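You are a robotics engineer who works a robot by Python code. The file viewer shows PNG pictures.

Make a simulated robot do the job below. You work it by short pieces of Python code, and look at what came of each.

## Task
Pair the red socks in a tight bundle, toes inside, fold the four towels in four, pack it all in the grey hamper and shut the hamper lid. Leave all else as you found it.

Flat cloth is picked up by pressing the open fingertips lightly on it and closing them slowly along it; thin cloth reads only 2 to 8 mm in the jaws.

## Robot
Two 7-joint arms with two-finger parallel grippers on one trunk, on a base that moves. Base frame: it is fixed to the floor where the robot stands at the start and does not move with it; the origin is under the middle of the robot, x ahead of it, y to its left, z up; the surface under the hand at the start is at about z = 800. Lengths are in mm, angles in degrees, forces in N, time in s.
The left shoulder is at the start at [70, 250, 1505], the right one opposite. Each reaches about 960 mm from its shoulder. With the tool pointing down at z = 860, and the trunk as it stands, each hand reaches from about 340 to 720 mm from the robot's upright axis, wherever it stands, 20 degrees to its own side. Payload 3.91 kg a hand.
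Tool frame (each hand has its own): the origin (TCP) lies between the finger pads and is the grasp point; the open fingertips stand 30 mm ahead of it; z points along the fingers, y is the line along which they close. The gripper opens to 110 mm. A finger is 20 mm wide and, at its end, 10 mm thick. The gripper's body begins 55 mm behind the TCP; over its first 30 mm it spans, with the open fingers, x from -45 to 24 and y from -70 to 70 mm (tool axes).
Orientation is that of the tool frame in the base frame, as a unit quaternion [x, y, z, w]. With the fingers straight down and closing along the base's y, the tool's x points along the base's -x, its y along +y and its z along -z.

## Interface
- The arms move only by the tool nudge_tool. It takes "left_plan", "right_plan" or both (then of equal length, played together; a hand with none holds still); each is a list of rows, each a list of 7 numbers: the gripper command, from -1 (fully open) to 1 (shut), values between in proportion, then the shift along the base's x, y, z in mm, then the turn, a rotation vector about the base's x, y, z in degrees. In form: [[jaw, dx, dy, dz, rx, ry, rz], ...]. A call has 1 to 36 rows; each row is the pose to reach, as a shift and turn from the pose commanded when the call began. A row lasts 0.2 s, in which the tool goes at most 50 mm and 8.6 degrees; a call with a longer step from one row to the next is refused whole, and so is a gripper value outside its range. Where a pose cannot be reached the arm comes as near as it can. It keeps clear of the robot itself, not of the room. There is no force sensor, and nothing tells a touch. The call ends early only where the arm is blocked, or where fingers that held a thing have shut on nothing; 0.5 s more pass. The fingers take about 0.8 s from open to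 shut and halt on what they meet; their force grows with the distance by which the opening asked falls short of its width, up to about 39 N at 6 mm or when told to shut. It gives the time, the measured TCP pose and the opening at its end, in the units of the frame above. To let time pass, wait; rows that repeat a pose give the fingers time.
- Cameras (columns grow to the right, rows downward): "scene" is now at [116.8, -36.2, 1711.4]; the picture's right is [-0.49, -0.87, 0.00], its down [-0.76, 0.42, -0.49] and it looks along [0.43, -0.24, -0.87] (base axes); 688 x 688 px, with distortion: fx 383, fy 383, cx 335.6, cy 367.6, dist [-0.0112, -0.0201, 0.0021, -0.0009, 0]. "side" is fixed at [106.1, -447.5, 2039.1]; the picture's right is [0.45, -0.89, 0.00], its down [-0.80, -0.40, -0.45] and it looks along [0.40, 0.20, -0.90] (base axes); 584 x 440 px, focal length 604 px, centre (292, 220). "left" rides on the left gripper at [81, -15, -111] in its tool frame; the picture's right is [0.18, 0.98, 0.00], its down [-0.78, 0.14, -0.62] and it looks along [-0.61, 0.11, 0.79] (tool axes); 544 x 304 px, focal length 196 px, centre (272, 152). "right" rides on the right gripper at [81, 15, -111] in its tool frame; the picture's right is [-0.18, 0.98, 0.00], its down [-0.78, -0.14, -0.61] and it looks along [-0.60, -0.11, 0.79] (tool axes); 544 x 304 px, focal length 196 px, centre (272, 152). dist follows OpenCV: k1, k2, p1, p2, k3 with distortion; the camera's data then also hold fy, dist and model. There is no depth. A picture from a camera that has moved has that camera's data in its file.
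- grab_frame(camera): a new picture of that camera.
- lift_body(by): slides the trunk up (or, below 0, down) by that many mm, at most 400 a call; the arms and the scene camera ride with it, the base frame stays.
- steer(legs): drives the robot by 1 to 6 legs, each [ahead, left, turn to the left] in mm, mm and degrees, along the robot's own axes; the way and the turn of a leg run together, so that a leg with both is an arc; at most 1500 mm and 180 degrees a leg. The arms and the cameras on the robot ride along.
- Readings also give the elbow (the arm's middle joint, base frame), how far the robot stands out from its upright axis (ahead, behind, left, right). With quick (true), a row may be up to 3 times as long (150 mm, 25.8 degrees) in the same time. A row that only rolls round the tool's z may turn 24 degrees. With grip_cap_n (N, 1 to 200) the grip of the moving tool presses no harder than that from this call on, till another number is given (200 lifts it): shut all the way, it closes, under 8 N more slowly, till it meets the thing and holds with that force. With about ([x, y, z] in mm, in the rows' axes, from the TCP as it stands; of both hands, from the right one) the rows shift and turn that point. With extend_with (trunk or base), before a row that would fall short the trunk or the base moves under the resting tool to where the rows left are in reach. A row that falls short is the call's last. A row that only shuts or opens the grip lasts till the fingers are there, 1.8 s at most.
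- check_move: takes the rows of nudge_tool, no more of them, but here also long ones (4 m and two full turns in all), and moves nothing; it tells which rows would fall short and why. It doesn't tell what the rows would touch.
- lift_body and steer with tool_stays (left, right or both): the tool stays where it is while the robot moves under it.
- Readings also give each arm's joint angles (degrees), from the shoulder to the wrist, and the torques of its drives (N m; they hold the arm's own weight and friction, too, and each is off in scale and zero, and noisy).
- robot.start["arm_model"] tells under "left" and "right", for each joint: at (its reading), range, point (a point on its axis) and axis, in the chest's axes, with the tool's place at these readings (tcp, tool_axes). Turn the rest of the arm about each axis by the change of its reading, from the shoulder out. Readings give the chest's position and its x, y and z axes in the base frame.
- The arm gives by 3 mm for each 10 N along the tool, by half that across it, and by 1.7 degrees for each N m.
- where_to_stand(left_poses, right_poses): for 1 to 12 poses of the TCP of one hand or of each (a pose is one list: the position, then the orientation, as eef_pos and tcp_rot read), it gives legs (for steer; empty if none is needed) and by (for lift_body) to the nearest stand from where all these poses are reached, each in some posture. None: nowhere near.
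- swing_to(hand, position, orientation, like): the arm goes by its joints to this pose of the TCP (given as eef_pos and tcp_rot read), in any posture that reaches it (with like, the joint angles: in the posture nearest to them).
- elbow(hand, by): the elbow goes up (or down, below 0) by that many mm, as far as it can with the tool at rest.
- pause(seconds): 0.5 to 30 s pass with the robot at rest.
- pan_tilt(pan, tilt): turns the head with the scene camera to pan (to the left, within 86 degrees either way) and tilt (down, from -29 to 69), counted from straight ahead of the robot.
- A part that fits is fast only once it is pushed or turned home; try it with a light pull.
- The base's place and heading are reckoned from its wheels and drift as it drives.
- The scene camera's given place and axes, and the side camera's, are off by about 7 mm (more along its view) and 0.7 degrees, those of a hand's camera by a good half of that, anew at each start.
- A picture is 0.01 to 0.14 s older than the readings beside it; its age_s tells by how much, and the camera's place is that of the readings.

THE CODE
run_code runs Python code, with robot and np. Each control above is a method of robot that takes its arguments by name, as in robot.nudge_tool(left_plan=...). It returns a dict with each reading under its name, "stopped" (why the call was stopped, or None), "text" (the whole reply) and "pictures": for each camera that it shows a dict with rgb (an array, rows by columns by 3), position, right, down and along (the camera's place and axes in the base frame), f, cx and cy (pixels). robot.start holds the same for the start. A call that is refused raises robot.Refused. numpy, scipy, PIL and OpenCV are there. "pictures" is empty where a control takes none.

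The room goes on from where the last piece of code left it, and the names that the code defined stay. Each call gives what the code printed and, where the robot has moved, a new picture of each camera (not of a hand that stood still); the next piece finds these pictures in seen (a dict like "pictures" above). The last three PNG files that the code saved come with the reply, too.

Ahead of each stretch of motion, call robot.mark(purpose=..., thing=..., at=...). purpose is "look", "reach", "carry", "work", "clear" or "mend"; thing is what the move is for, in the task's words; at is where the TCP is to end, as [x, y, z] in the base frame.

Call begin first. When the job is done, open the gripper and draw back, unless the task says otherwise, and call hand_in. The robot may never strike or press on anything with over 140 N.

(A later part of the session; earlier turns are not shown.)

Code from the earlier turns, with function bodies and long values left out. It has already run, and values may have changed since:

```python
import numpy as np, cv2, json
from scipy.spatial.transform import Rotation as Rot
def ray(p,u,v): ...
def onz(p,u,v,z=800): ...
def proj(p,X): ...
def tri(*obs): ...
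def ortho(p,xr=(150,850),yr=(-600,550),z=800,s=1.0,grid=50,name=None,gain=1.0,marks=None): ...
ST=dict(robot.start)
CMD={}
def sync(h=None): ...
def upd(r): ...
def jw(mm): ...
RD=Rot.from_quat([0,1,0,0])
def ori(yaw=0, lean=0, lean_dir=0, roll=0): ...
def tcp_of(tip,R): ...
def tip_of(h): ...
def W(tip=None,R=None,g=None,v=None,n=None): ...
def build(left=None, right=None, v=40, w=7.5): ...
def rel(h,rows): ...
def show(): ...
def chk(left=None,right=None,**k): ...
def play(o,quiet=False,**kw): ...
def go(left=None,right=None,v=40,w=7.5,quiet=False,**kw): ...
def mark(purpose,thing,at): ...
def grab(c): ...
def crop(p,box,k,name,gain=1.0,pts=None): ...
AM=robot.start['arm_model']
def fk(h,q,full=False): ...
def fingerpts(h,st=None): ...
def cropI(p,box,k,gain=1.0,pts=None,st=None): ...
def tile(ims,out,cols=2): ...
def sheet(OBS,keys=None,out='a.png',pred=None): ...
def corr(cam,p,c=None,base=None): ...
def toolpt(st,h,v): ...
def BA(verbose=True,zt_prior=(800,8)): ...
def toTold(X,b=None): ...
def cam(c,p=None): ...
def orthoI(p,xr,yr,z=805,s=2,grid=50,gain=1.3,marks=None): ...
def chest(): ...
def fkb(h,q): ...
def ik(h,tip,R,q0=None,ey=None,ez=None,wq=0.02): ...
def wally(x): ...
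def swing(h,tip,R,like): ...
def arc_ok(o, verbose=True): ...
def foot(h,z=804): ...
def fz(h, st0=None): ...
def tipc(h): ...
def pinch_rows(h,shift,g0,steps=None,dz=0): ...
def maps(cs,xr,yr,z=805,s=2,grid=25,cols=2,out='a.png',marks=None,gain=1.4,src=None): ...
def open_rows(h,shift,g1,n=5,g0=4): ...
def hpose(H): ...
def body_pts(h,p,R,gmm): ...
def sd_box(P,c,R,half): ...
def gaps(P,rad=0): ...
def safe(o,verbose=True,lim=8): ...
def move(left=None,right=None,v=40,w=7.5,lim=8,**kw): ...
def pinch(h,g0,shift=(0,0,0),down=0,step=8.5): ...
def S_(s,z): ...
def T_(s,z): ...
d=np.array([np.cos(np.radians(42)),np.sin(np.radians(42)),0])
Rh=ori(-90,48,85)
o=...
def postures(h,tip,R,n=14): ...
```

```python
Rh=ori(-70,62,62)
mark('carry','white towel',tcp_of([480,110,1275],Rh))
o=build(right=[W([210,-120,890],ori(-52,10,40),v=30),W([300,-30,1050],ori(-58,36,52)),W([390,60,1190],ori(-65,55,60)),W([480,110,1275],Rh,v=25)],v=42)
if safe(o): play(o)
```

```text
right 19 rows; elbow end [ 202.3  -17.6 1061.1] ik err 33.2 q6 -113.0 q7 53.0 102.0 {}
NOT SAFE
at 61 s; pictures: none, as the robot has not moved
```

```python
def trace(o):
    for h,rows in o.items():
        q=np.array(ST[h+'_joint angles'],float)
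        for p,R,g in rows:
            q,e,el=ik(h,p+30*R.apply([0,0,1]),R,q); print(h,(p+30*R.apply([0,0,1])).round(),q.round(),el.round(),round(e,1))
def chko(o):
    n=len(next(iter(o.values()))); idx=np.unique(np.linspace(0,n-1,min(n,36)).round().astype(int))
    r=robot.check_move(**{h+'_plan':rel(h,[o[h][i] for i in idx]) for h in o}); print('check:',r['text']); return 'every row is in reach' in r['text']
chko(o)
o=build(right=[W([235,-110,880],ori(-52,16,40),v=30),W([345,-10,1020],ori(-58,48,50)),W([430,75,1170],ori(-65,66,58)),W([480,110,1275],ori(-70,68,62),v=25)],v=42)
trace(o); chko(o); safe(o)
```

```text
check: right hand would fall short: row 6, 7, 8, 9, 10, 11, 12, 13, 14, 15, 16 (row 6: joint 4 at its end (1 is at the shoulder); short by 15.0 mm and 2.0 degrees; another posture of the arm reaches the last pose; with extend_with the robot looks for a place from which the rows are in reach)
right [ 183. -149.  819.] [-33.  22. -15. 129.  10. -87.  82.] [-140. -358. 1051.] 0.0
right [ 199. -137.  838.] [-32.  22. -14. 131.  11. -86.  83.] [-138. -354. 1047.] 0.0
right [ 217. -124.  858.] [-31.  21. -14. 133.  12. -86.  83.] [-133. -347. 1042.] 0.0
right [ 235. -110.  880.] [-29.  20. -14. 135.  12. -86.  84.] [-125. -338. 1034.] 0.0
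right [255. -93. 904.] [-27.  19. -12. 137.  16. -84.  84.] [-118. -332. 1028.] 0.0
right [277. -74. 931.] [-25.  17. -11. 138.  20. -82.  84.] [-106. -321. 1020.] 0.0
right [300. -53. 959.] [-22.  15. -10. 139.  23. -81.  85.] [ -91. -306. 1010.] 0.0
right [322. -32. 988.] [-19.  13. -10. 139.  25. -79.  86.] [ -74. -290. 1000.] 0.0
right [ 343.  -12. 1017.] [-16.  11. -10. 139.  27. -77.  86.] [ -58. -272.  992.] 0.0
right [ 363.    8. 1048.] [-11.   9. -10. 139.  30. -79.  89.] [ -27. -252.  983.] 0.0
right [ 382.   28. 1081.] [ -6.   6. -10. 138.  32. -82.  92.] [   8. -228.  977.] 0.0
right [ 401.   47. 1114.] [ -0.   3. -10. 137.  34. -84.  94.] [  41. -204.  976.] 0.0
right [ 417.   64. 1145.] [  4.   1.  -9. 136.  35. -84.  97.] [  70. -181.  978.] 0.0
right [ 431.   76. 1172.] [  8.  -2.  -9. 134.  37. -84.  99.] [  92. -163.  982.] 0.0
right [ 443.   86. 1197.] [ 12.  -3.  -9. 133.  37. -88. 102.] [ 123. -147.  990.] 0.0
right [ 455.   94. 1219.] [ 17.  -5.  -9. 131.  37. -90. 105.] [ 150. -133. 1000.] 0.0
right [ 465.  102. 1240.] [ 21.  -6.  -8. 130.  37. -92. 108.] [ 174. -121. 1011.] 0.0
right [ 473.  107. 1259.] [ 24.  -7.  -8. 128.  38. -94. 110.] [ 194. -110. 1022.] 0.0
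right [ 480.  110. 1275.] [ 27.  -8.  -7. 127.  39. -95. 112.] [ 209. -102. 1032.] 0.0
check: every row is in reach
right 19 rows; elbow end [ 209.4 -102.2 1032.3] ik err 0.0 q6 -95.0 q7 82.0 112.0 {}
at 61 s; pictures: scene, side
```

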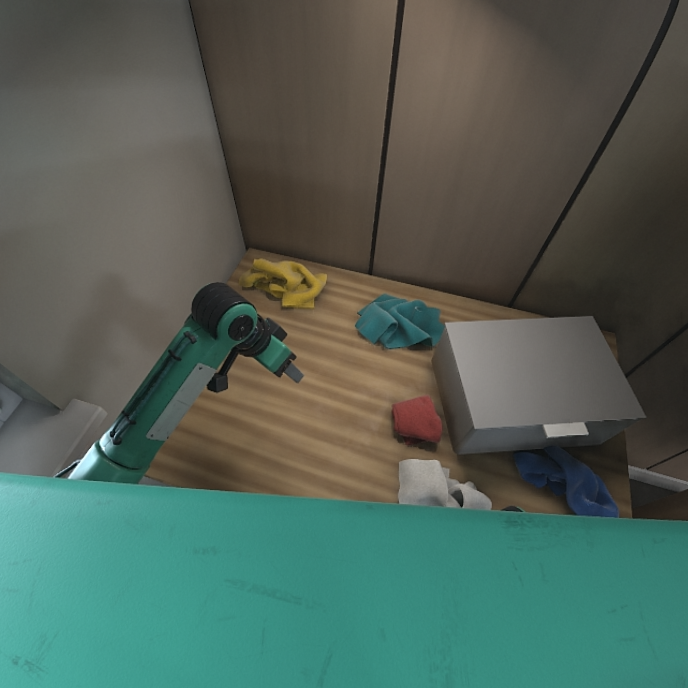

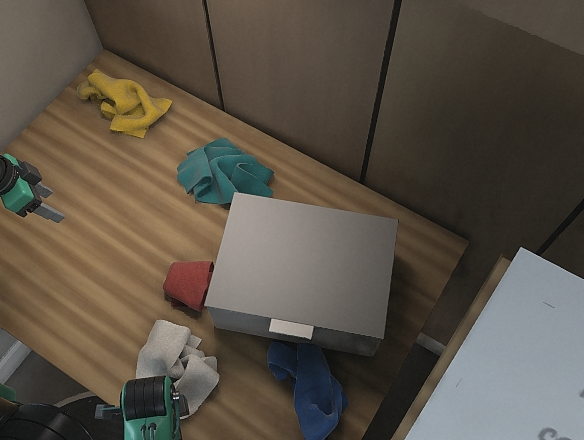

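```python
mark('carry','white towel',tcp_of([510,120,1280],ori(-70,68,60)))
r=upd(robot.elbow(hand='left',by=-25)); print(r['stopped']); show()
o=build(right=[W([232,-100,880],ori(-52,16,42),v=30),W([330,20,1020],ori(-58,48,52)),W([425,100,1175],ori(-65,66,58)),W([510,120,1280],ori(-70,68,60),v=25)],
        left=[W([400,240,962],ori(-30,28,-45)),W([400,255,968],ori(-30,45,-38)),W([405,262,972],ori(-32,60,-35)),W([410,262,975],ori(-35,70,-35),70)],v=42)
if safe(o) and chko(o): play(o)
```

```text
None
left tip [399.4 230.5 960.4] err [-0.5  0.5  0.4] w 60.5 elb [38.2, 378.1, 989.9] q [10.7, 9.4, -18.8, 115.3, 25.6, -104.7, -8.7]
right tip [ 165.6 -156.8  805.1] err [-2.2  1.4  3.6] w 3.7 elb [-142.9, -362.1, 1055.1] q [-33.7, 22.6, -16.4, 127.5, 8.6, -88.2, 82.1]
left 20 rows; elbow end [-124.9  391.1  990.6] ik err 0.0 q6 -102.0 q7 -48.0 -9.0 {}
right 20 rows; elbow end [ 220.3  -82.5 1044. ] ik err 0.0 q6 -94.0 q7 82.0 108.0 {}
check: every row is in reach
rows 20 t 67.3 wall 11
left tip [410.7 262.1 974.8] err [ 0.6  0.  -0.2] w 69.4 elb [-126.8, 392.9, 991.9] q [-13.3, 14.2, -4.7, 117.3, 57.6, -45.0, -47.2]
right tip [ 508.7  121.  1280.1] err [-1.4  1.1  0.2] w 3.4 elb [232.0, -112.0, 1041.2] q [30.0, -6.3, -9.4, 123.4, 36.8, -91.9, 112.7]
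at 67 s; pictures: scene, right, left, side
```

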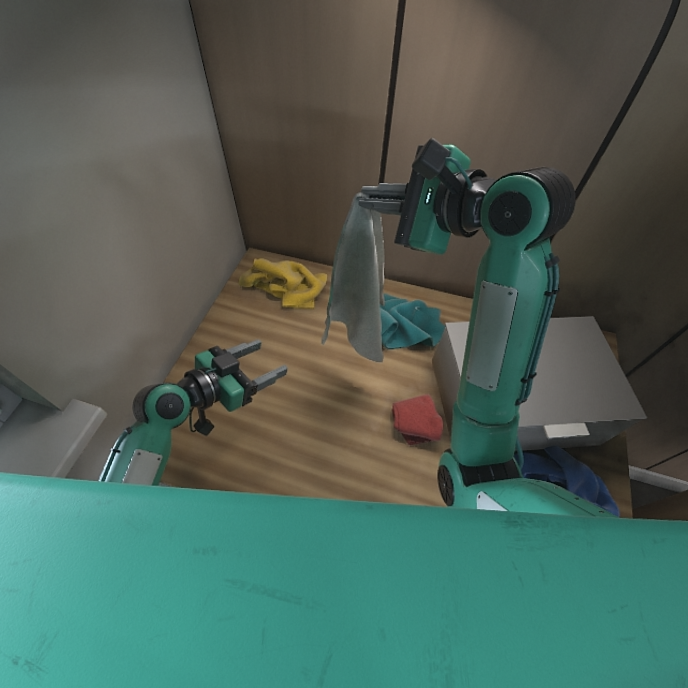

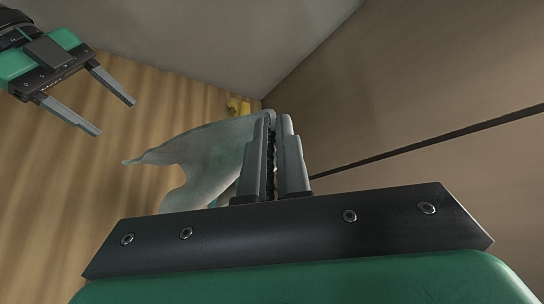

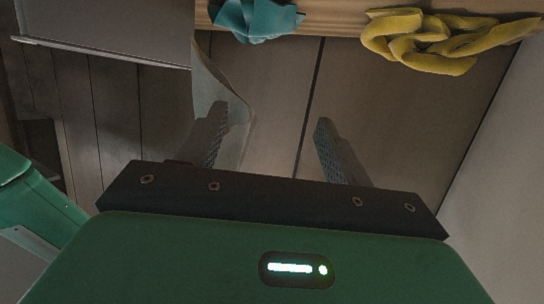

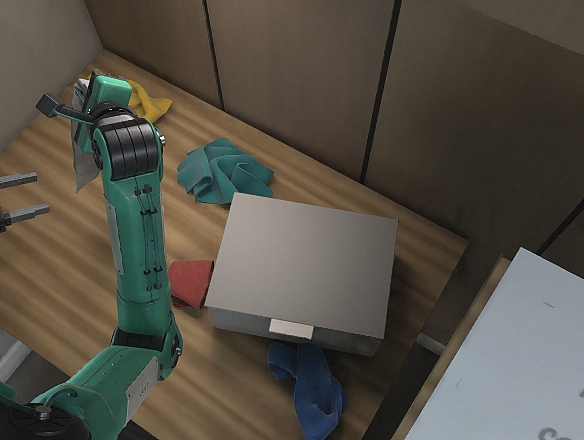

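```python
G={c:grab(c) for c in('scene','side','left','right')}
def rot180(I): return I.rotate(180)
tile([cropI(G['scene'],(300,175,410,375),5,1.9),cropI(G['side'],(40,60,150,260),5,1.6)],'a.png')
tile([cropI(G['right'],(105,95,285,225),5,2.2),cropI(G['left'],(140,20,320,180),5,3)],'b.png')
```

```text
at 72 s; pictures: a.png, b.png
```

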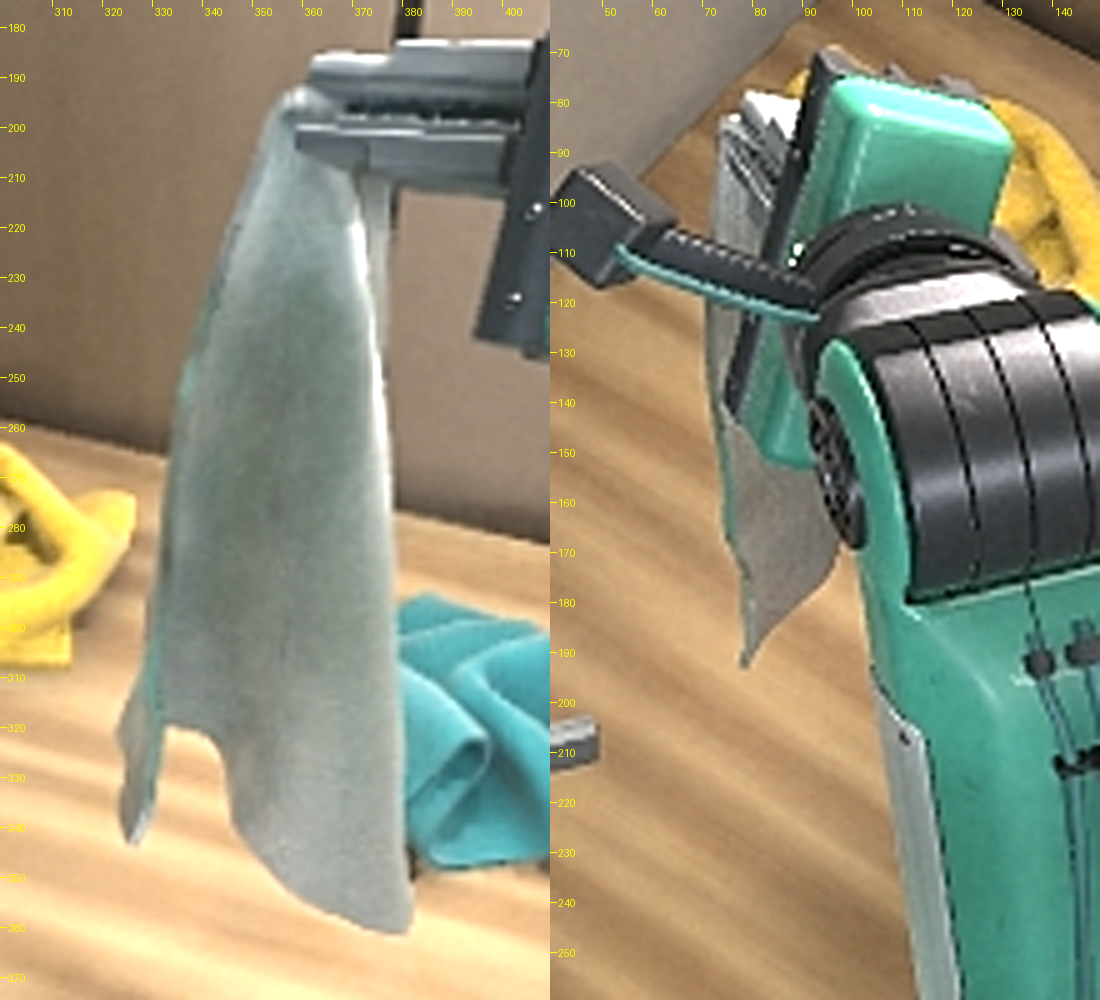

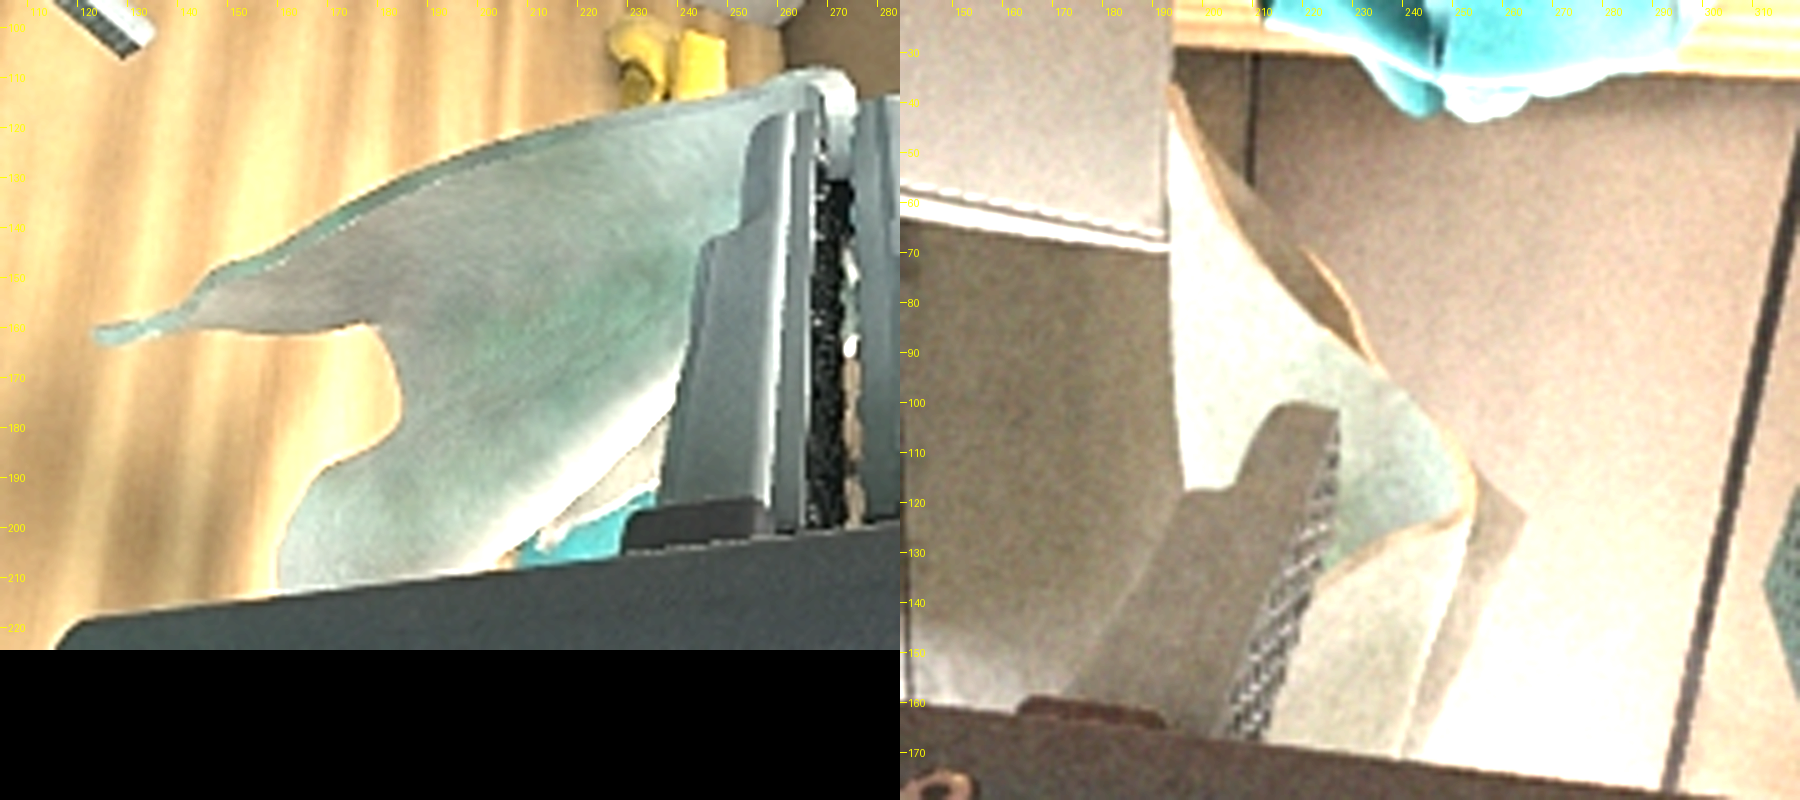

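```python
Q={c:cam(c,G[c]) for c in G}
B=tri((Q['scene'],326.5,343),(Q['side'],78.5,192.5),(Q['right'],123.5,161.5)); print('B',B, np.linalg.norm(B[0]-tip_of('right')))
Cc=tri((Q['scene'],380,361),(Q['left'],193.5,37)); print('C',Cc,np.linalg.norm(Cc[0]-tip_of('right')))
print(proj(Q['left'],B[0]))
def epi(pa,uv,pb,zs):
    return [np.r_[onz(pa,*uv,z),proj(pb,onz(pa,*uv,z))] for z in zs]
print(np.array(epi(Q['scene'],(332,318),Q['right'],range(980,1100,15))))
print(np.array(epi(Q['scene'],(323.3,321),Q['left'],range(940,1060,15))))
print(np.array(epi(Q['scene'],(341,321),Q['right'],range(940,1060,15))))
G2={c:grab(c) for c in('scene','right')}
print([np.abs(G2[c]['rgb'].astype(int)-G[c]['rgb']).mean() for c in G2])
tile([cropI(G['scene'],(310,300,390,370),8,1.9),cropI(G2['scene'],(310,300,390,370),8,1.9),cropI(G['right'],(110,130,190,200),8,1.9),cropI(G2['right'],(110,130,190,200),8,1.9)],'a.png')
```

```text
B (array([ 422.4,  160.1, 1043.5]), [3.5, 1.9, 5.3]) 254.8238648177249
C (array([497.8,  55.7, 896.6]), [2.5, 2.5]) 389.149528474622
[195.4 157.5]
[[ 528.9  169.3  980.   188.6  169.4]
 [ 517.   166.8  995.   184.4  168.7]
 [ 505.2  164.3 1010.   179.7  168. ]
 [ 493.3  161.8 1025.   174.5  167.1]
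 [ 481.5  159.3 1040.   168.6  166.2]
 [ 469.6  156.8 1055.   162.1  165.1]
 [ 457.8  154.3 1070.   154.6  163.9]
 [ 445.9  151.8 1085.   146.1  162.6]]
[[ 548.4  192.8  940.   282.8   82.9]
 [ 536.8  189.9  955.   275.8   92.3]
 [ 525.2  187.   970.   268.5  102. ]
 [ 513.7  184.1  985.   261.   111.9]
 [ 502.1  181.2 1000.   253.4  122.1]
 [ 490.5  178.3 1015.   245.5  132.6]
 [ 478.9  175.4 1030.   237.3  143.4]
 [ 467.4  172.5 1045.   229.   154.5]]
[[ 556.5  155.2  940.   196.9  180. ]
 [ 544.7  153.2  955.   193.5  179.7]
 [ 533.   151.1  970.   189.8  179.3]
 [ 521.2  149.1  985.   185.7  178.9]
 [ 509.4  147.1 1000.   181.2  178.4]
 [ 497.7  145.  1015.   176.2  177.9]
 [ 485.9  143.  1030.   170.6  177.3]
 [ 474.1  141.  1045.   164.3  176.6]]
[np.float64(0.8257053362177754), np.float64(4.8364978392672855)]
at 72 s; pictures: a.png
```

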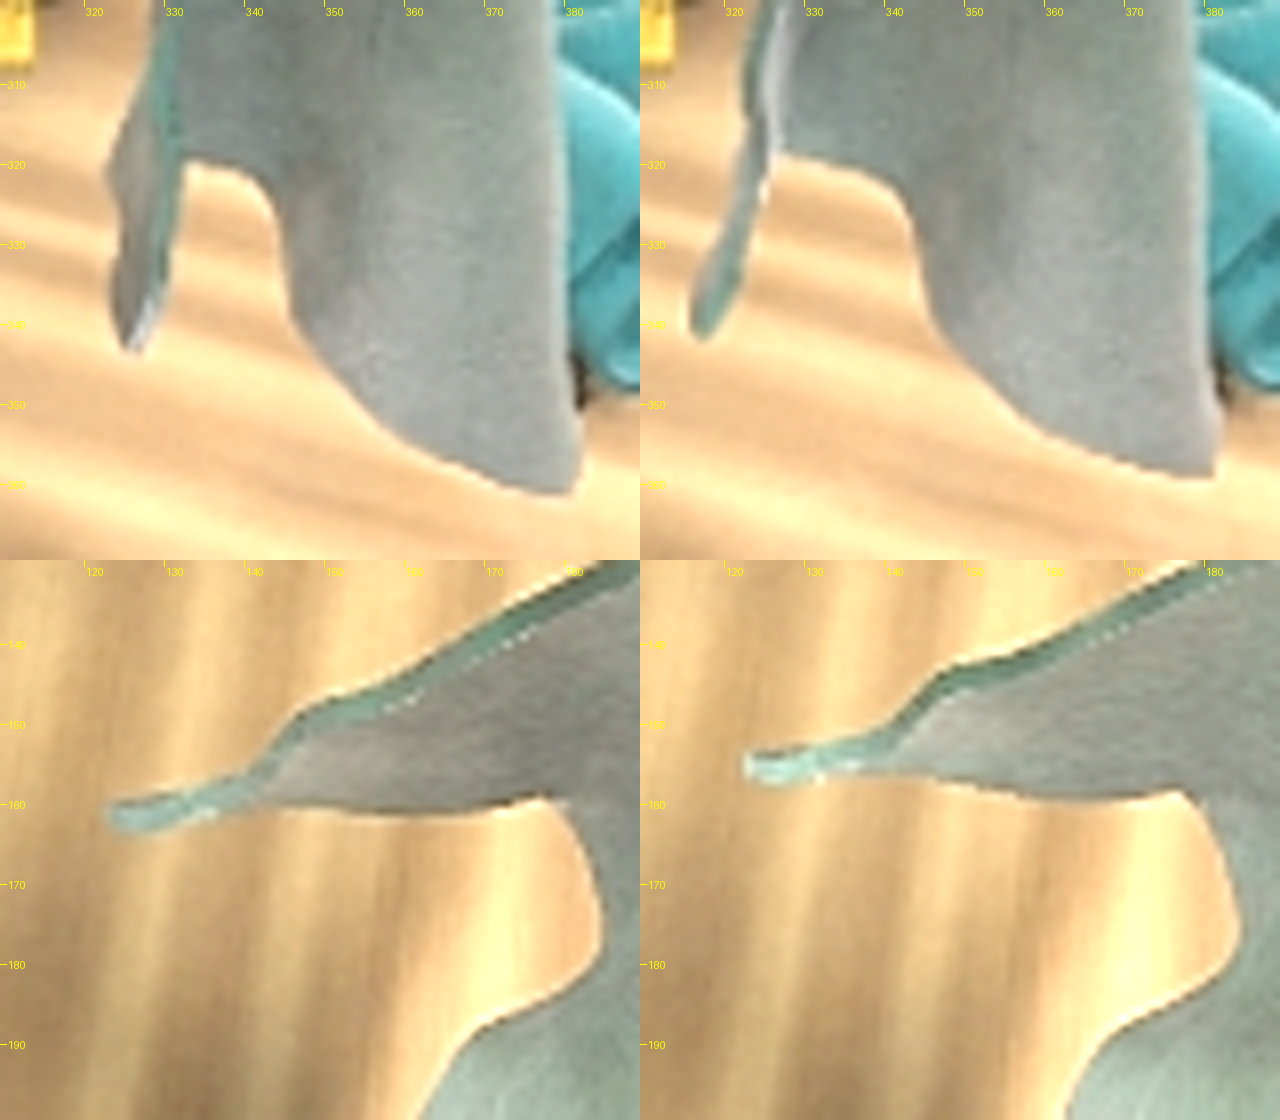

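```python
Ra=ori(-15,88,-15)
mark('reach','white towel',tcp_of([392,177,1048],Ra))
o=build(left=[W([385,225,1015],ori(-25,80,-25),65),W([392,177,1048],Ra,60,v=25)],v=30)
if safe(o) and chko(o): play(o)
G={c:grab(c) for c in('scene','side','left','right')}
tile([cropI(G['scene'],(270,280,400,380),6,1.9),cropI(G['side'],(20,150,150,250),6,1.6),cropI(G['right'],(70,110,200,210),6,2.2),cropI(G['left'],(210,50,340,150),6,3)],'a.png')
```

```text
left 5 rows; elbow end [-187.9  224.1 1009.6] ik err 0.0 q6 -40.0 q7 -54.0 -47.0 {}
check: every row is in reach
rows 5 t 74.1 wall 2
left tip [ 391.1  176.7 1047.7] err [-0.8 -0.2 -0.2] w 60.5 elb [-191.1, 225.9, 1012.0] q [-26.1, -7.9, -12.8, 124.5, 43.0, -20.9, -54.9]
right tip [ 509.2  120.3 1280.1] err [-0.9  0.4  0.2] w 3.4 elb [230.8, -113.0, 1041.1] q [29.9, -6.2, -9.4, 123.3, 36.9, -91.8, 112.5]
at 74 s; pictures: scene, left, side, a.png
```

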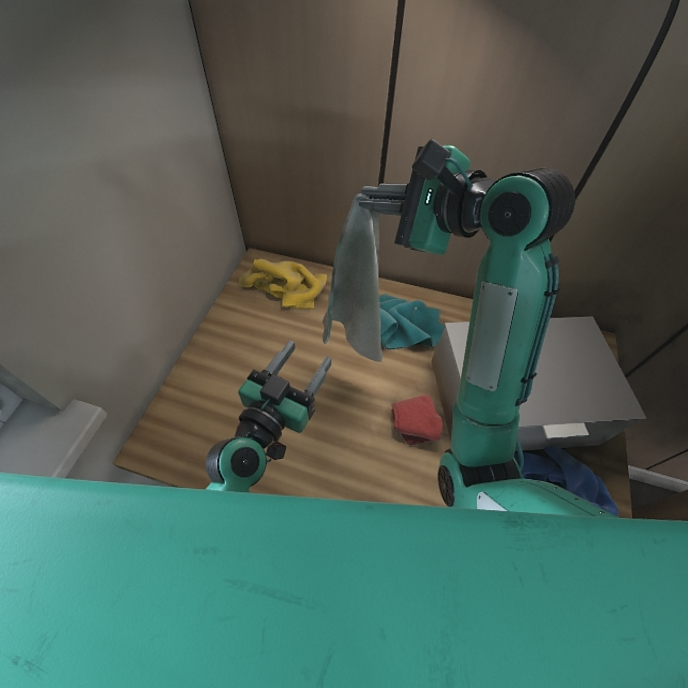

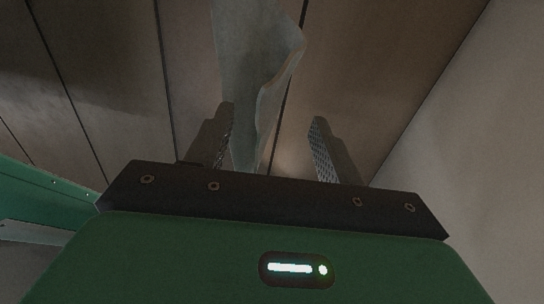

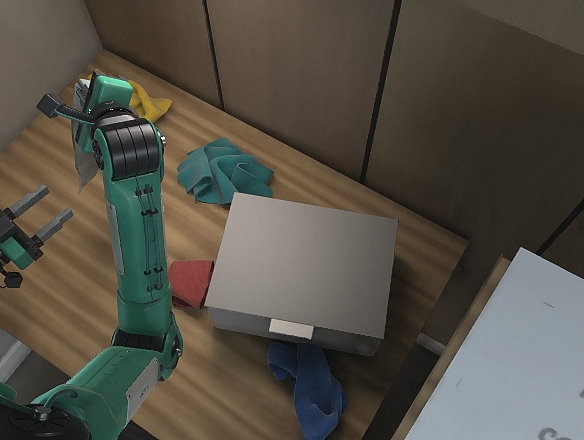

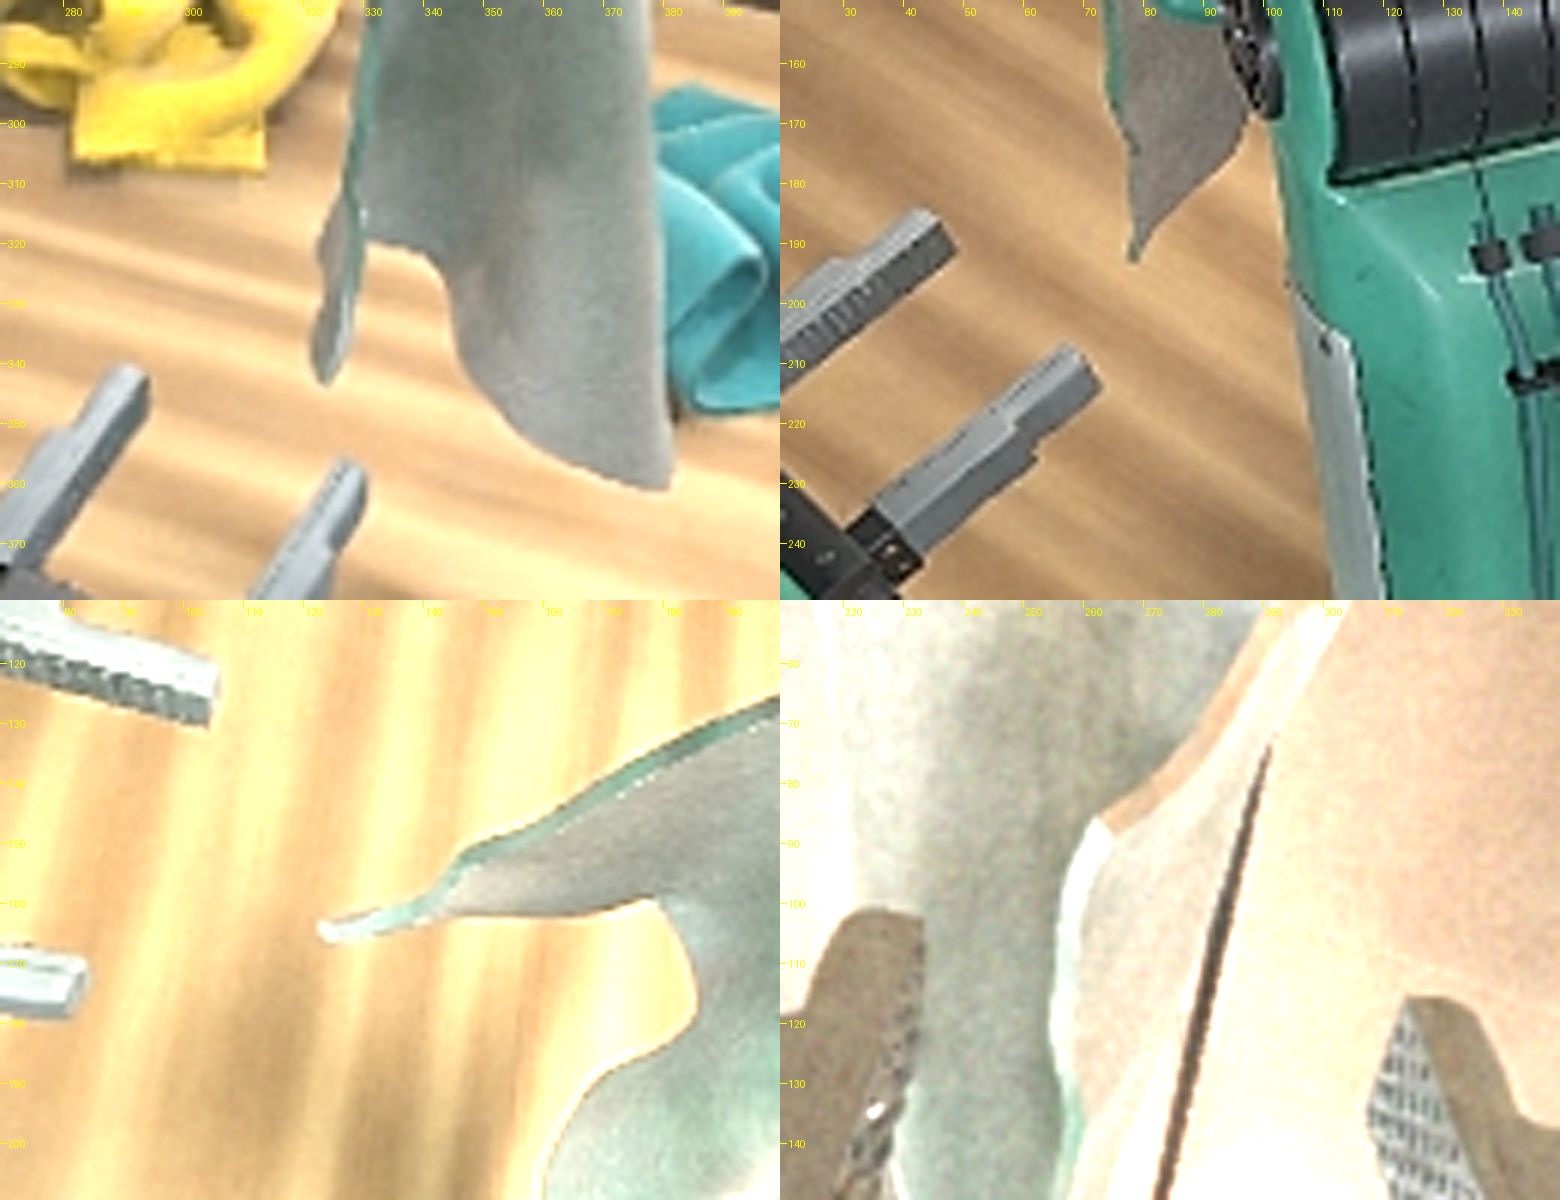

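```python
Q={c:cam(c,G[c]) for c in G}
B,e=tri((Q['scene'],323.5,343),(Q['side'],78.5,193),(Q['right'],123.5,164),(Q['left'],263,87)); print(B,e)
f1=tri((Q['scene'],291.5,343),(Q['side'],45.5,188),(Q['right'],104.5,124)); f2=tri((Q['scene'],328,358.5),(Q['side'],69.5,210.5),(Q['right'],83,173)); print(f1,f2,(f1[0]+f2[0])/2,tip_of('left'))
print('B in tool',Ra.inv().apply(B-tip_of('left')))
tgt=B+Ra.apply([-5,2,26])
mark('reach','white towel',tcp_of(tgt,Ra))
o=build(left=[W(tgt,Ra,45,v=20),W(tgt,Ra,0,n=3),W(n=1)])
if safe(o): play(o)
G={c:grab(c) for c in('scene','side','left','right')}
tile([cropI(G['scene'],(270,280,400,380),6,1.9),cropI(G['side'],(20,150,150,250),6,1.6),cropI(G['right'],(70,110,200,210),6,2.0),cropI(G['left'],(210,50,340,150),6,2.5)],'a.png')
```

```text
[ 423.7  161.1 1036.5] [2.2, 0.4, 2.3, 3.7]
(array([ 399.3,  212.5, 1057.4]), [0.8, 2.4, 2.2]) (array([ 382. ,  144.6, 1055.5]), [1.2, 1.7, 0.9]) [ 390.6  178.6 1056.5] [ 391.1  176.7 1047.7]
B in tool [10.  -6.7 35.9]
left 8 rows; elbow end [-129.9  198.5  999.6] ik err 0.0 q6 -22.0 q7 -55.0 -55.0 {}
rows 8 t 82.3 wall 5
left tip [ 449.1  156.5 1040.9] err [-0.4  0.2  0.5] w 3.4 elb [-132.0, 221.9, 992.9] q [-17.2, -9.6, -14.7, 116.9, 32.6, -20.0, -44.8]
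right tip [ 509.1  120.  1280.2] err [-0.9  0.1  0.3] w 3.4 elb [232.0, -112.1, 1040.9] q [30.0, -6.2, -9.4, 123.4, 36.9, -91.9, 112.7]
at 82 s; pictures: scene, left, side, a.png
```

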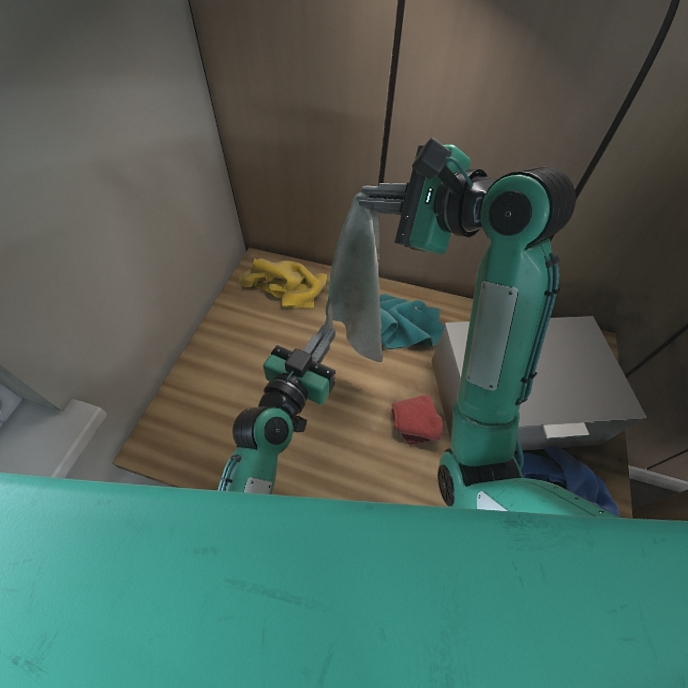

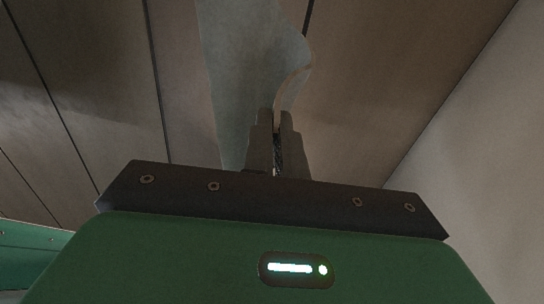

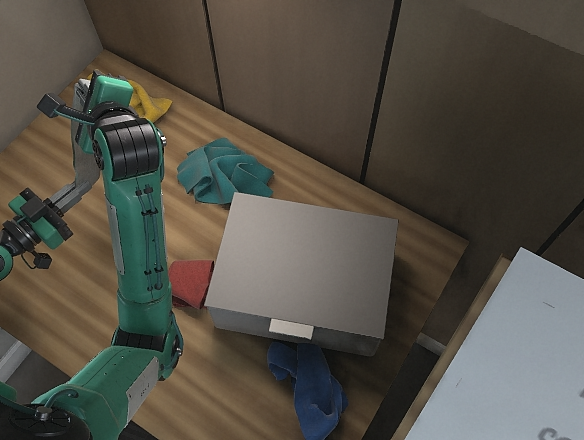

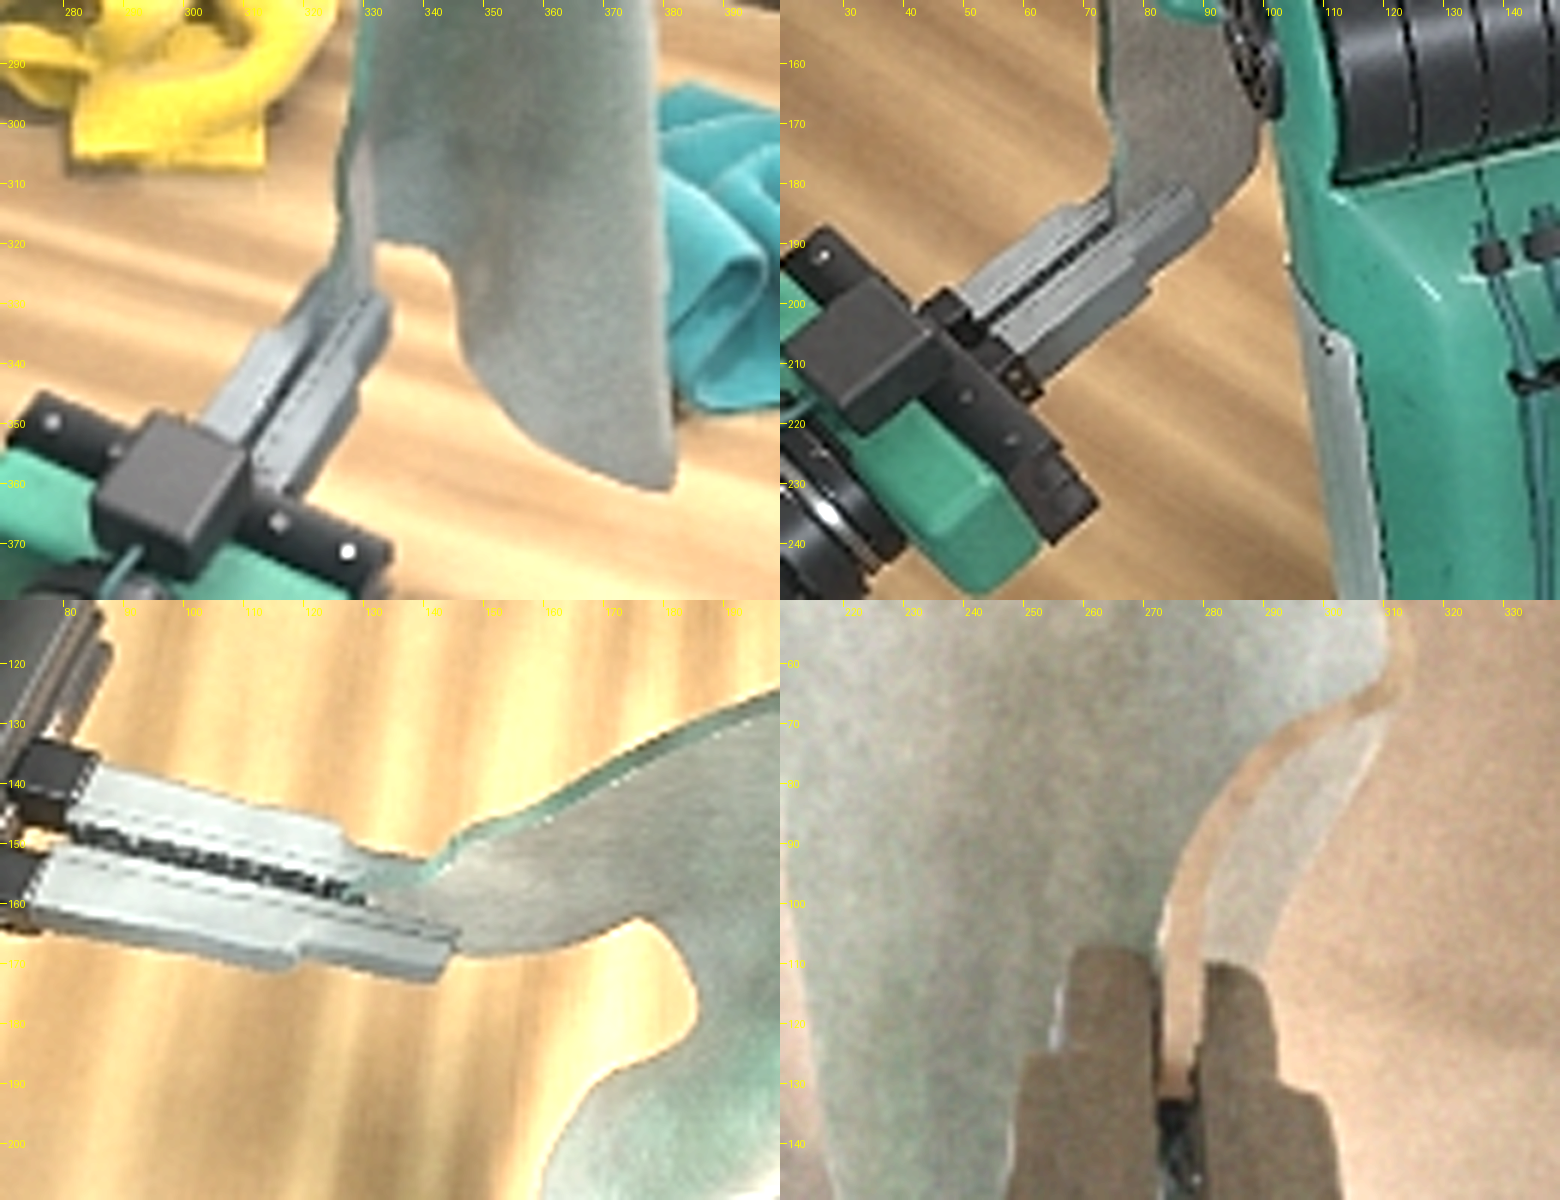

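```python
def ori2(side=0,fwd=0,yaw=-90,turn=0):
    return Rot.from_euler('z',turn,degrees=True)*Rot.from_euler('y',-fwd,degrees=True)*Rot.from_euler('x',side,degrees=True)*Rot.from_euler('z',yaw,degrees=True)*RD
print(ori2(20,30).apply([0,0,1]),ori2(20,30).apply([1,0,0]))
def spans(o): return np.array([np.linalg.norm(a[0]+30*a[1].apply([0,0,1])-b[0]-30*b[1].apply([0,0,1])) for a,b in zip(o['left'],o['right'])])
Lw=[W([445,215,1048],ori(-35,72,-25)),W([438,285,1075],ori(-62,54,-30)),W([430,330,1115],ori2(-20,35))]
Rw_=[W([480,95,1245],ori(-75,62,58)),W([450,84,1185],ori(-82,54,52)),W([430,84,1115],ori2(28,35))]
o=build(Lw,Rw_,v=25); print(spans(o)); safe(o); chko(o)
o2=build(Lw+[W([410,330,1075]),W([470,330,1020],ori2(-20,25)),W([590,330,925],ori2(-20,10)),W([530,330,900],ori2(-20,20)),W([440,330,815],ori2(-20,35))],Rw_+[W([410,84,1075]),W([470,84,1020],ori2(25,25)),W([590,84,925],ori2(25,10)),W([530,84,900],ori2(22,20)),W([440,84,820],ori2(20,35))],v=25); safe(o2); chko(o2)
```

```text
[ 0.5  0.3 -0.8] [-0.2  0.9  0.3]
[242.1 236.9 233.2 230.3 228.9 229.  229.4 230.2 232.8 236.6 241.1 246. ]
left 12 rows; elbow end [  47.2  545.  1065.3] ik err 0.0 q6 -89.0 q7 -65.0 -40.0 {'arm-wall': (-7, 11), 'arm-sill': (-19, 9), 'elbow-wall': (-22, 11), 'elbow-sill': (-34, 9)}
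right 12 rows; elbow end [ 130.8 -165.3  990.1] ik err 0.0 q6 -99.0 q7 114.0 121.0 {}
NOT SAFE
check: every row is in reach
left 31 rows; elbow end [ -38.4  487.7 1016.6] ik err 0.0 q6 -89.0 q7 -88.0 -40.0 {'hand-table': (28, 30), 'arm-wall': (-7, 11), 'arm-sill': (-18, 9), 'elbow-wall': (-22, 11), 'elbow-sill': (-33, 9)}
right 31 rows; elbow end [  14.  -197.6  974.9] ik err 0.0 q6 -100.0 q7 113.0 121.0 {'hand-table': (27, 30)}
NOT SAFE
check: every row is in reach
at 82 s; pictures: scene, side
```

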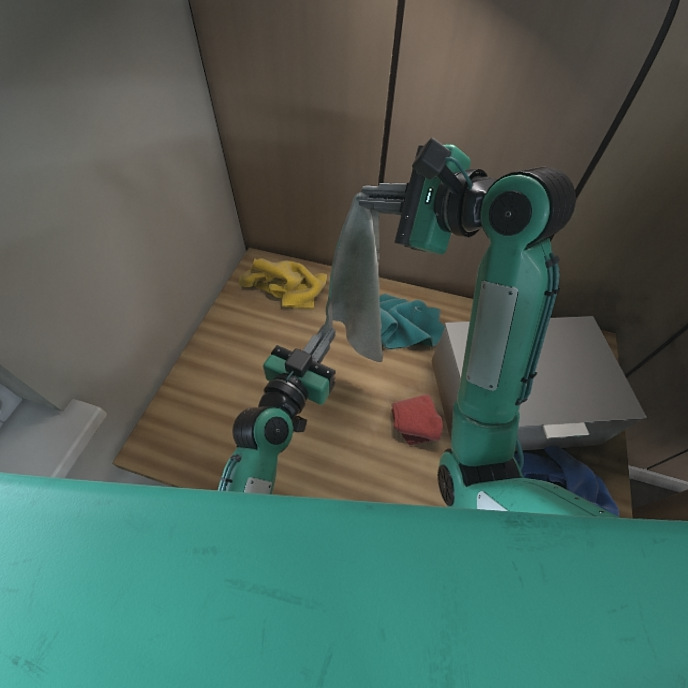

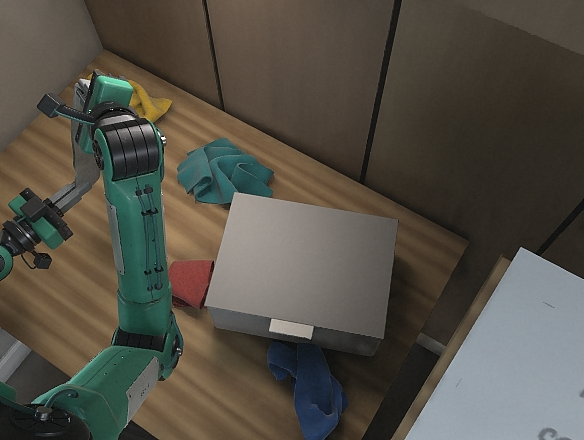

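```python
def elbows(o,h='left'):
    q=np.array(ST[h+'_joint angles'],float); E=[]
    for p,R,g in o[h]:
        q,e,el=ik(h,p+30*R.apply([0,0,1]),R,q); E.append(np.r_[el,e,q[5]])
    return np.array(E)
for x,y,z,sd,fw in((430,305,1105,-10,45),(430,305,1105,0,45),(430,305,1105,-10,60),(480,305,1105,-10,45),(430,305,1105,-20,60),(430,305,1105,0,35)):
    Rf=ori2(sd,fw); Rm=Rot.from_rotvec(.5*(Rf*CMD['left'][1].inv()).as_rotvec())*CMD['left'][1]
    E=elbows(build([W([(449+x)/2,245,1058],Rm),W([x,y,z],Rf)],v=25)); print((x,y,z,sd,fw),E[-1],E[:,3].max())
```

```text
(430, 305, 1105, -10, 45) [  30.   505.1 1034.2    0.   -86. ] 0.0009838217188576596
(430, 305, 1105, 0, 45) [  42.7  451.2 1011.2    0.   -95. ] 0.001196019364676039
(430, 305, 1105, -10, 60) [ -36.8  485.5 1015.5    0.   -66.5] 0.0007847386472351162
(480, 305, 1105, -10, 45) [  69.1  496.2 1040.3    0.   -84.4] 0.0009910729888808888
(430, 305, 1105, -20, 60) [ -40.5  550.7 1055.8    0.   -55.5] 0.000659286375781768
(430, 305, 1105, 0, 35) [  87.2  466.5 1031.7    0.  -106. ] 0.0013978646763111364
at 82 s; pictures: none, as the robot has not moved
```

```python
def mid(Ra,Rb,s): return Rot.from_rotvec(s*(Rb*Ra.inv()).as_rotvec())*Ra
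RfL=ori2(-8,40); RfR=ori2(28,38)
mark('work','white towel',tcp_of([430,312,1115],RfL))
o=build([W([442,262,1068],mid(CMD['left'][1],RfL,.6))],[W([462,76,1208],mid(CMD['right'][1],RfR,.5))],v=24); print(spans(o))
if safe(o) and chko(o) and play(o):
    r=upd(robot.elbow(hand='left',by=-40)); print(r['stopped'],ST['left_elbow'])
    o=build([W([435,292,1092],mid(CMD['left'][1],RfL,.55)),W([430,312,1115],RfL)],[W([445,66,1165],mid(CMD['right'][1],RfR,.5)),W([430,66,1119],RfR)],v=22); print(spans(o))
    if safe(o,lim=20) and chko(o): play(o)
```

```text
[240.  232.4 226.8 223.5 222.5 224.  227.7 233.7]
left 8 rows; elbow end [-39.  406.  986.2] ik err 0.0 q6 -66.0 q7 -52.0 -45.0 {}
right 8 rows; elbow end [ 180.9 -151.6 1008.8] ik err 0.0 q6 -98.0 q7 113.0 116.0 {}
check: every row is in reach
rows 8 t 84.5 wall 2
left tip [ 441.4  262.5 1068.5] err [-0.6  0.5  0.5] w 3.4 elb [-41.0, 410.0, 987.9] q [-0.3, 15.3, -11.5, 129.5, 26.2, -66.1, -51.1]
right tip [ 460.9   76.2 1208.7] err [-1.1  0.2  0.8] w 3.4 elb [181.9, -151.0, 1009.1] q [21.0, -1.6, -13.5, 133.2, 27.3, -99.0, 116.5]
None [-41.9, 392.1, 984.0]
[235.1 236.8 238.  240.5 246. ]
left 5 rows; elbow end [  58.2  493.3 1035.2] ik err 0.0 q6 -96.0 q7 -64.0 -56.0 {'arm-wall': (43, 4), 'arm-sill': (-12, 4), 'elbow-wall': (28, 4), 'elbow-sill': (-27, 4)}
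right 5 rows; elbow end [ 120.  -177.5  986.8] ik err 0.0 q6 -99.0 q7 116.0 119.0 {}
NOT SAFE
at 85 s; pictures: scene, right, left, side
```

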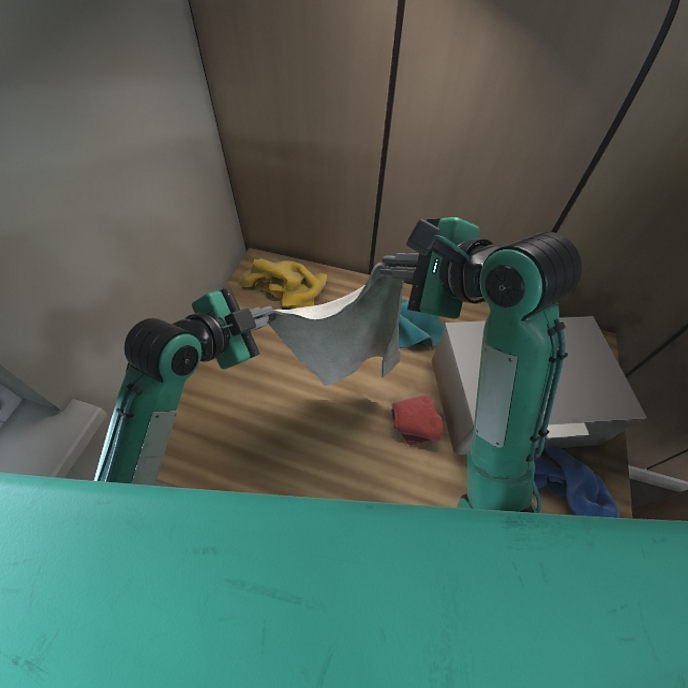

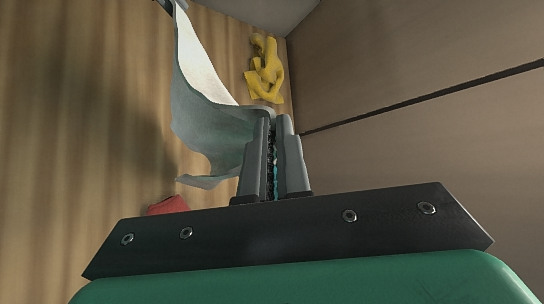

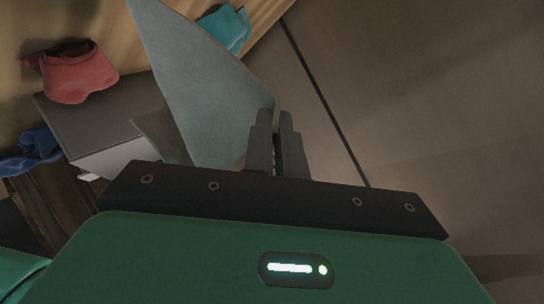

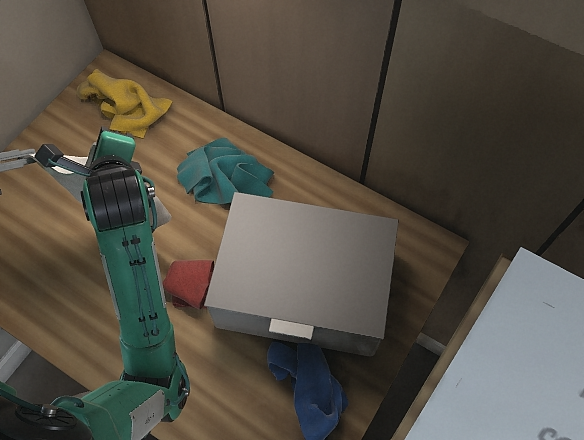

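```python
import copy
def sim_base(dx,dy,dz=0):
    global ST
    S0=copy.deepcopy({k:v for k,v in ST.items() if k!='arm_model'})
    for k in range(5):
        ST['chest position']=list(np.array(ST['chest position'])+np.array([dx,dy,dz])/5)
        for h in('left','right'):
            q,e,el=ik(h,tipc(h),CMD[h][1]); ST[h+'_joint angles']=list(q); ST[h+'_elbow']=el
    return S0
LL=[W([435,292,1092],mid(CMD['left'][1],RfL,.55)),W([430,312,1115],RfL),W([410,312,1075]),W([470,312,1020],ori2(-10,28)),W([590,312,925],ori2(-12,12)),W([530,312,900],ori2(-14,20)),W([440,312,815],ori2(-15,33))]
RR=[W([445,66,1165],mid(CMD['right'][1],RfR,.5)),W([430,66,1119],RfR),W([410,66,1079]),W([470,66,1024],ori2(25,28)),W([590,66,929],ori2(22,12)),W([530,66,904],ori2(20,20)),W([440,66,820],ori2(20,33))]
for dy in(-80,-120):
    S0=sim_base(0,dy); print(dy,ST['left_elbow'],ST['right_elbow'])
    o=build(LL,RR,v=25); safe(o); E=elbows(o); print(E[:,1].max()); ST.update(S0)
```

```text
-80 [-53.  368.4 999.6] [ 184.1 -185.2 1017.9]
left 24 rows; elbow end [ -42.2  416.4 1021.1] ik err 0.0 q6 -88.0 q7 -90.0 -60.0 {'hand-table': (35, 23), 'arm-sill': (24, 5), 'elbow-sill': (9, 5)}
right 24 rows; elbow end [  44.1 -247.4  975.8] ik err 0.0 q6 -96.0 q7 118.0 125.0 {'hand-table': (31, 23)}
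476.46001622331795
-120 [ -59.5  352.  1009.4] [ 185.4 -202.7 1024.4]
left 24 rows; elbow end [ -43.7  392.1 1030. ] ik err 0.0 q6 -86.0 q7 -95.0 -63.0 {'hand-table': (35, 23), 'elbow-sill': (34, 5)}
right 24 rows; elbow end [  58.7 -263.9  978.7] ik err 0.0 q6 -94.0 q7 120.0 129.0 {'hand-table': (31, 23)}
459.72145782460166
at 85 s; pictures: none, as the robot has not moved
```

```python
def sim_swing(h,tip,R,ey):
    q,e,el=ik(h,tip,R,ey=ey); qs=np.linspace(ST[h+'_joint angles'],q,7)
    T=np.array([np.r_[fkb(h,a)[0]+30*fkb(h,a)[1][:,2],fkb(h,a)[2][3]] for a in qs]); T[:,:3]+=tip_of(h)-T[0,:3]
    print(q,e); print(T); return q
q=sim_swing('left',[430,312,1115],RfL,340)
q=sim_swing('left',[430,312,1115],ori2(-15,45),360)
```

```text
[  13.2    2.7   -3.8  132.1   14.2 -104.8  -87.9] 0.006519419710823747
[[ 441.3  262.2 1068.3  -43.3  393.6  983.4]
 [ 444.5  270.9 1074.9  -25.9  384.8  982.1]
 [ 445.9  279.7 1081.9   -8.4  376.   981.8]
 [ 445.5  288.5 1089.2    9.1  367.2  982.4]
 [ 443.4  296.9 1096.8   26.7  358.3  984.1]
 [ 439.4  304.6 1104.6   44.1  349.4  986.7]
 [ 433.7  311.5 1112.7   61.4  340.4  990.2]]
[  9.9   5.9  -0.3 132.3  25.3 -96.9 -88.9] 0.0060077513159471135
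[[ 441.3  262.2 1068.3  -43.3  393.6  983.4]
 [ 443.1  271.3 1075.8  -30.1  388.1  982.6]
 [ 443.7  280.2 1083.4  -16.9  382.6  982.2]
 [ 442.9  288.7 1090.9   -3.6  377.1  982.4]
 [ 441.   296.8 1098.3    9.7  371.5  983.2]
 [ 437.9  304.4 1105.6   22.9  366.   984.4]
 [ 433.7  311.5 1112.7   36.1  360.4  986.2]]
at 85 s; pictures: none, as the robot has not moved
```

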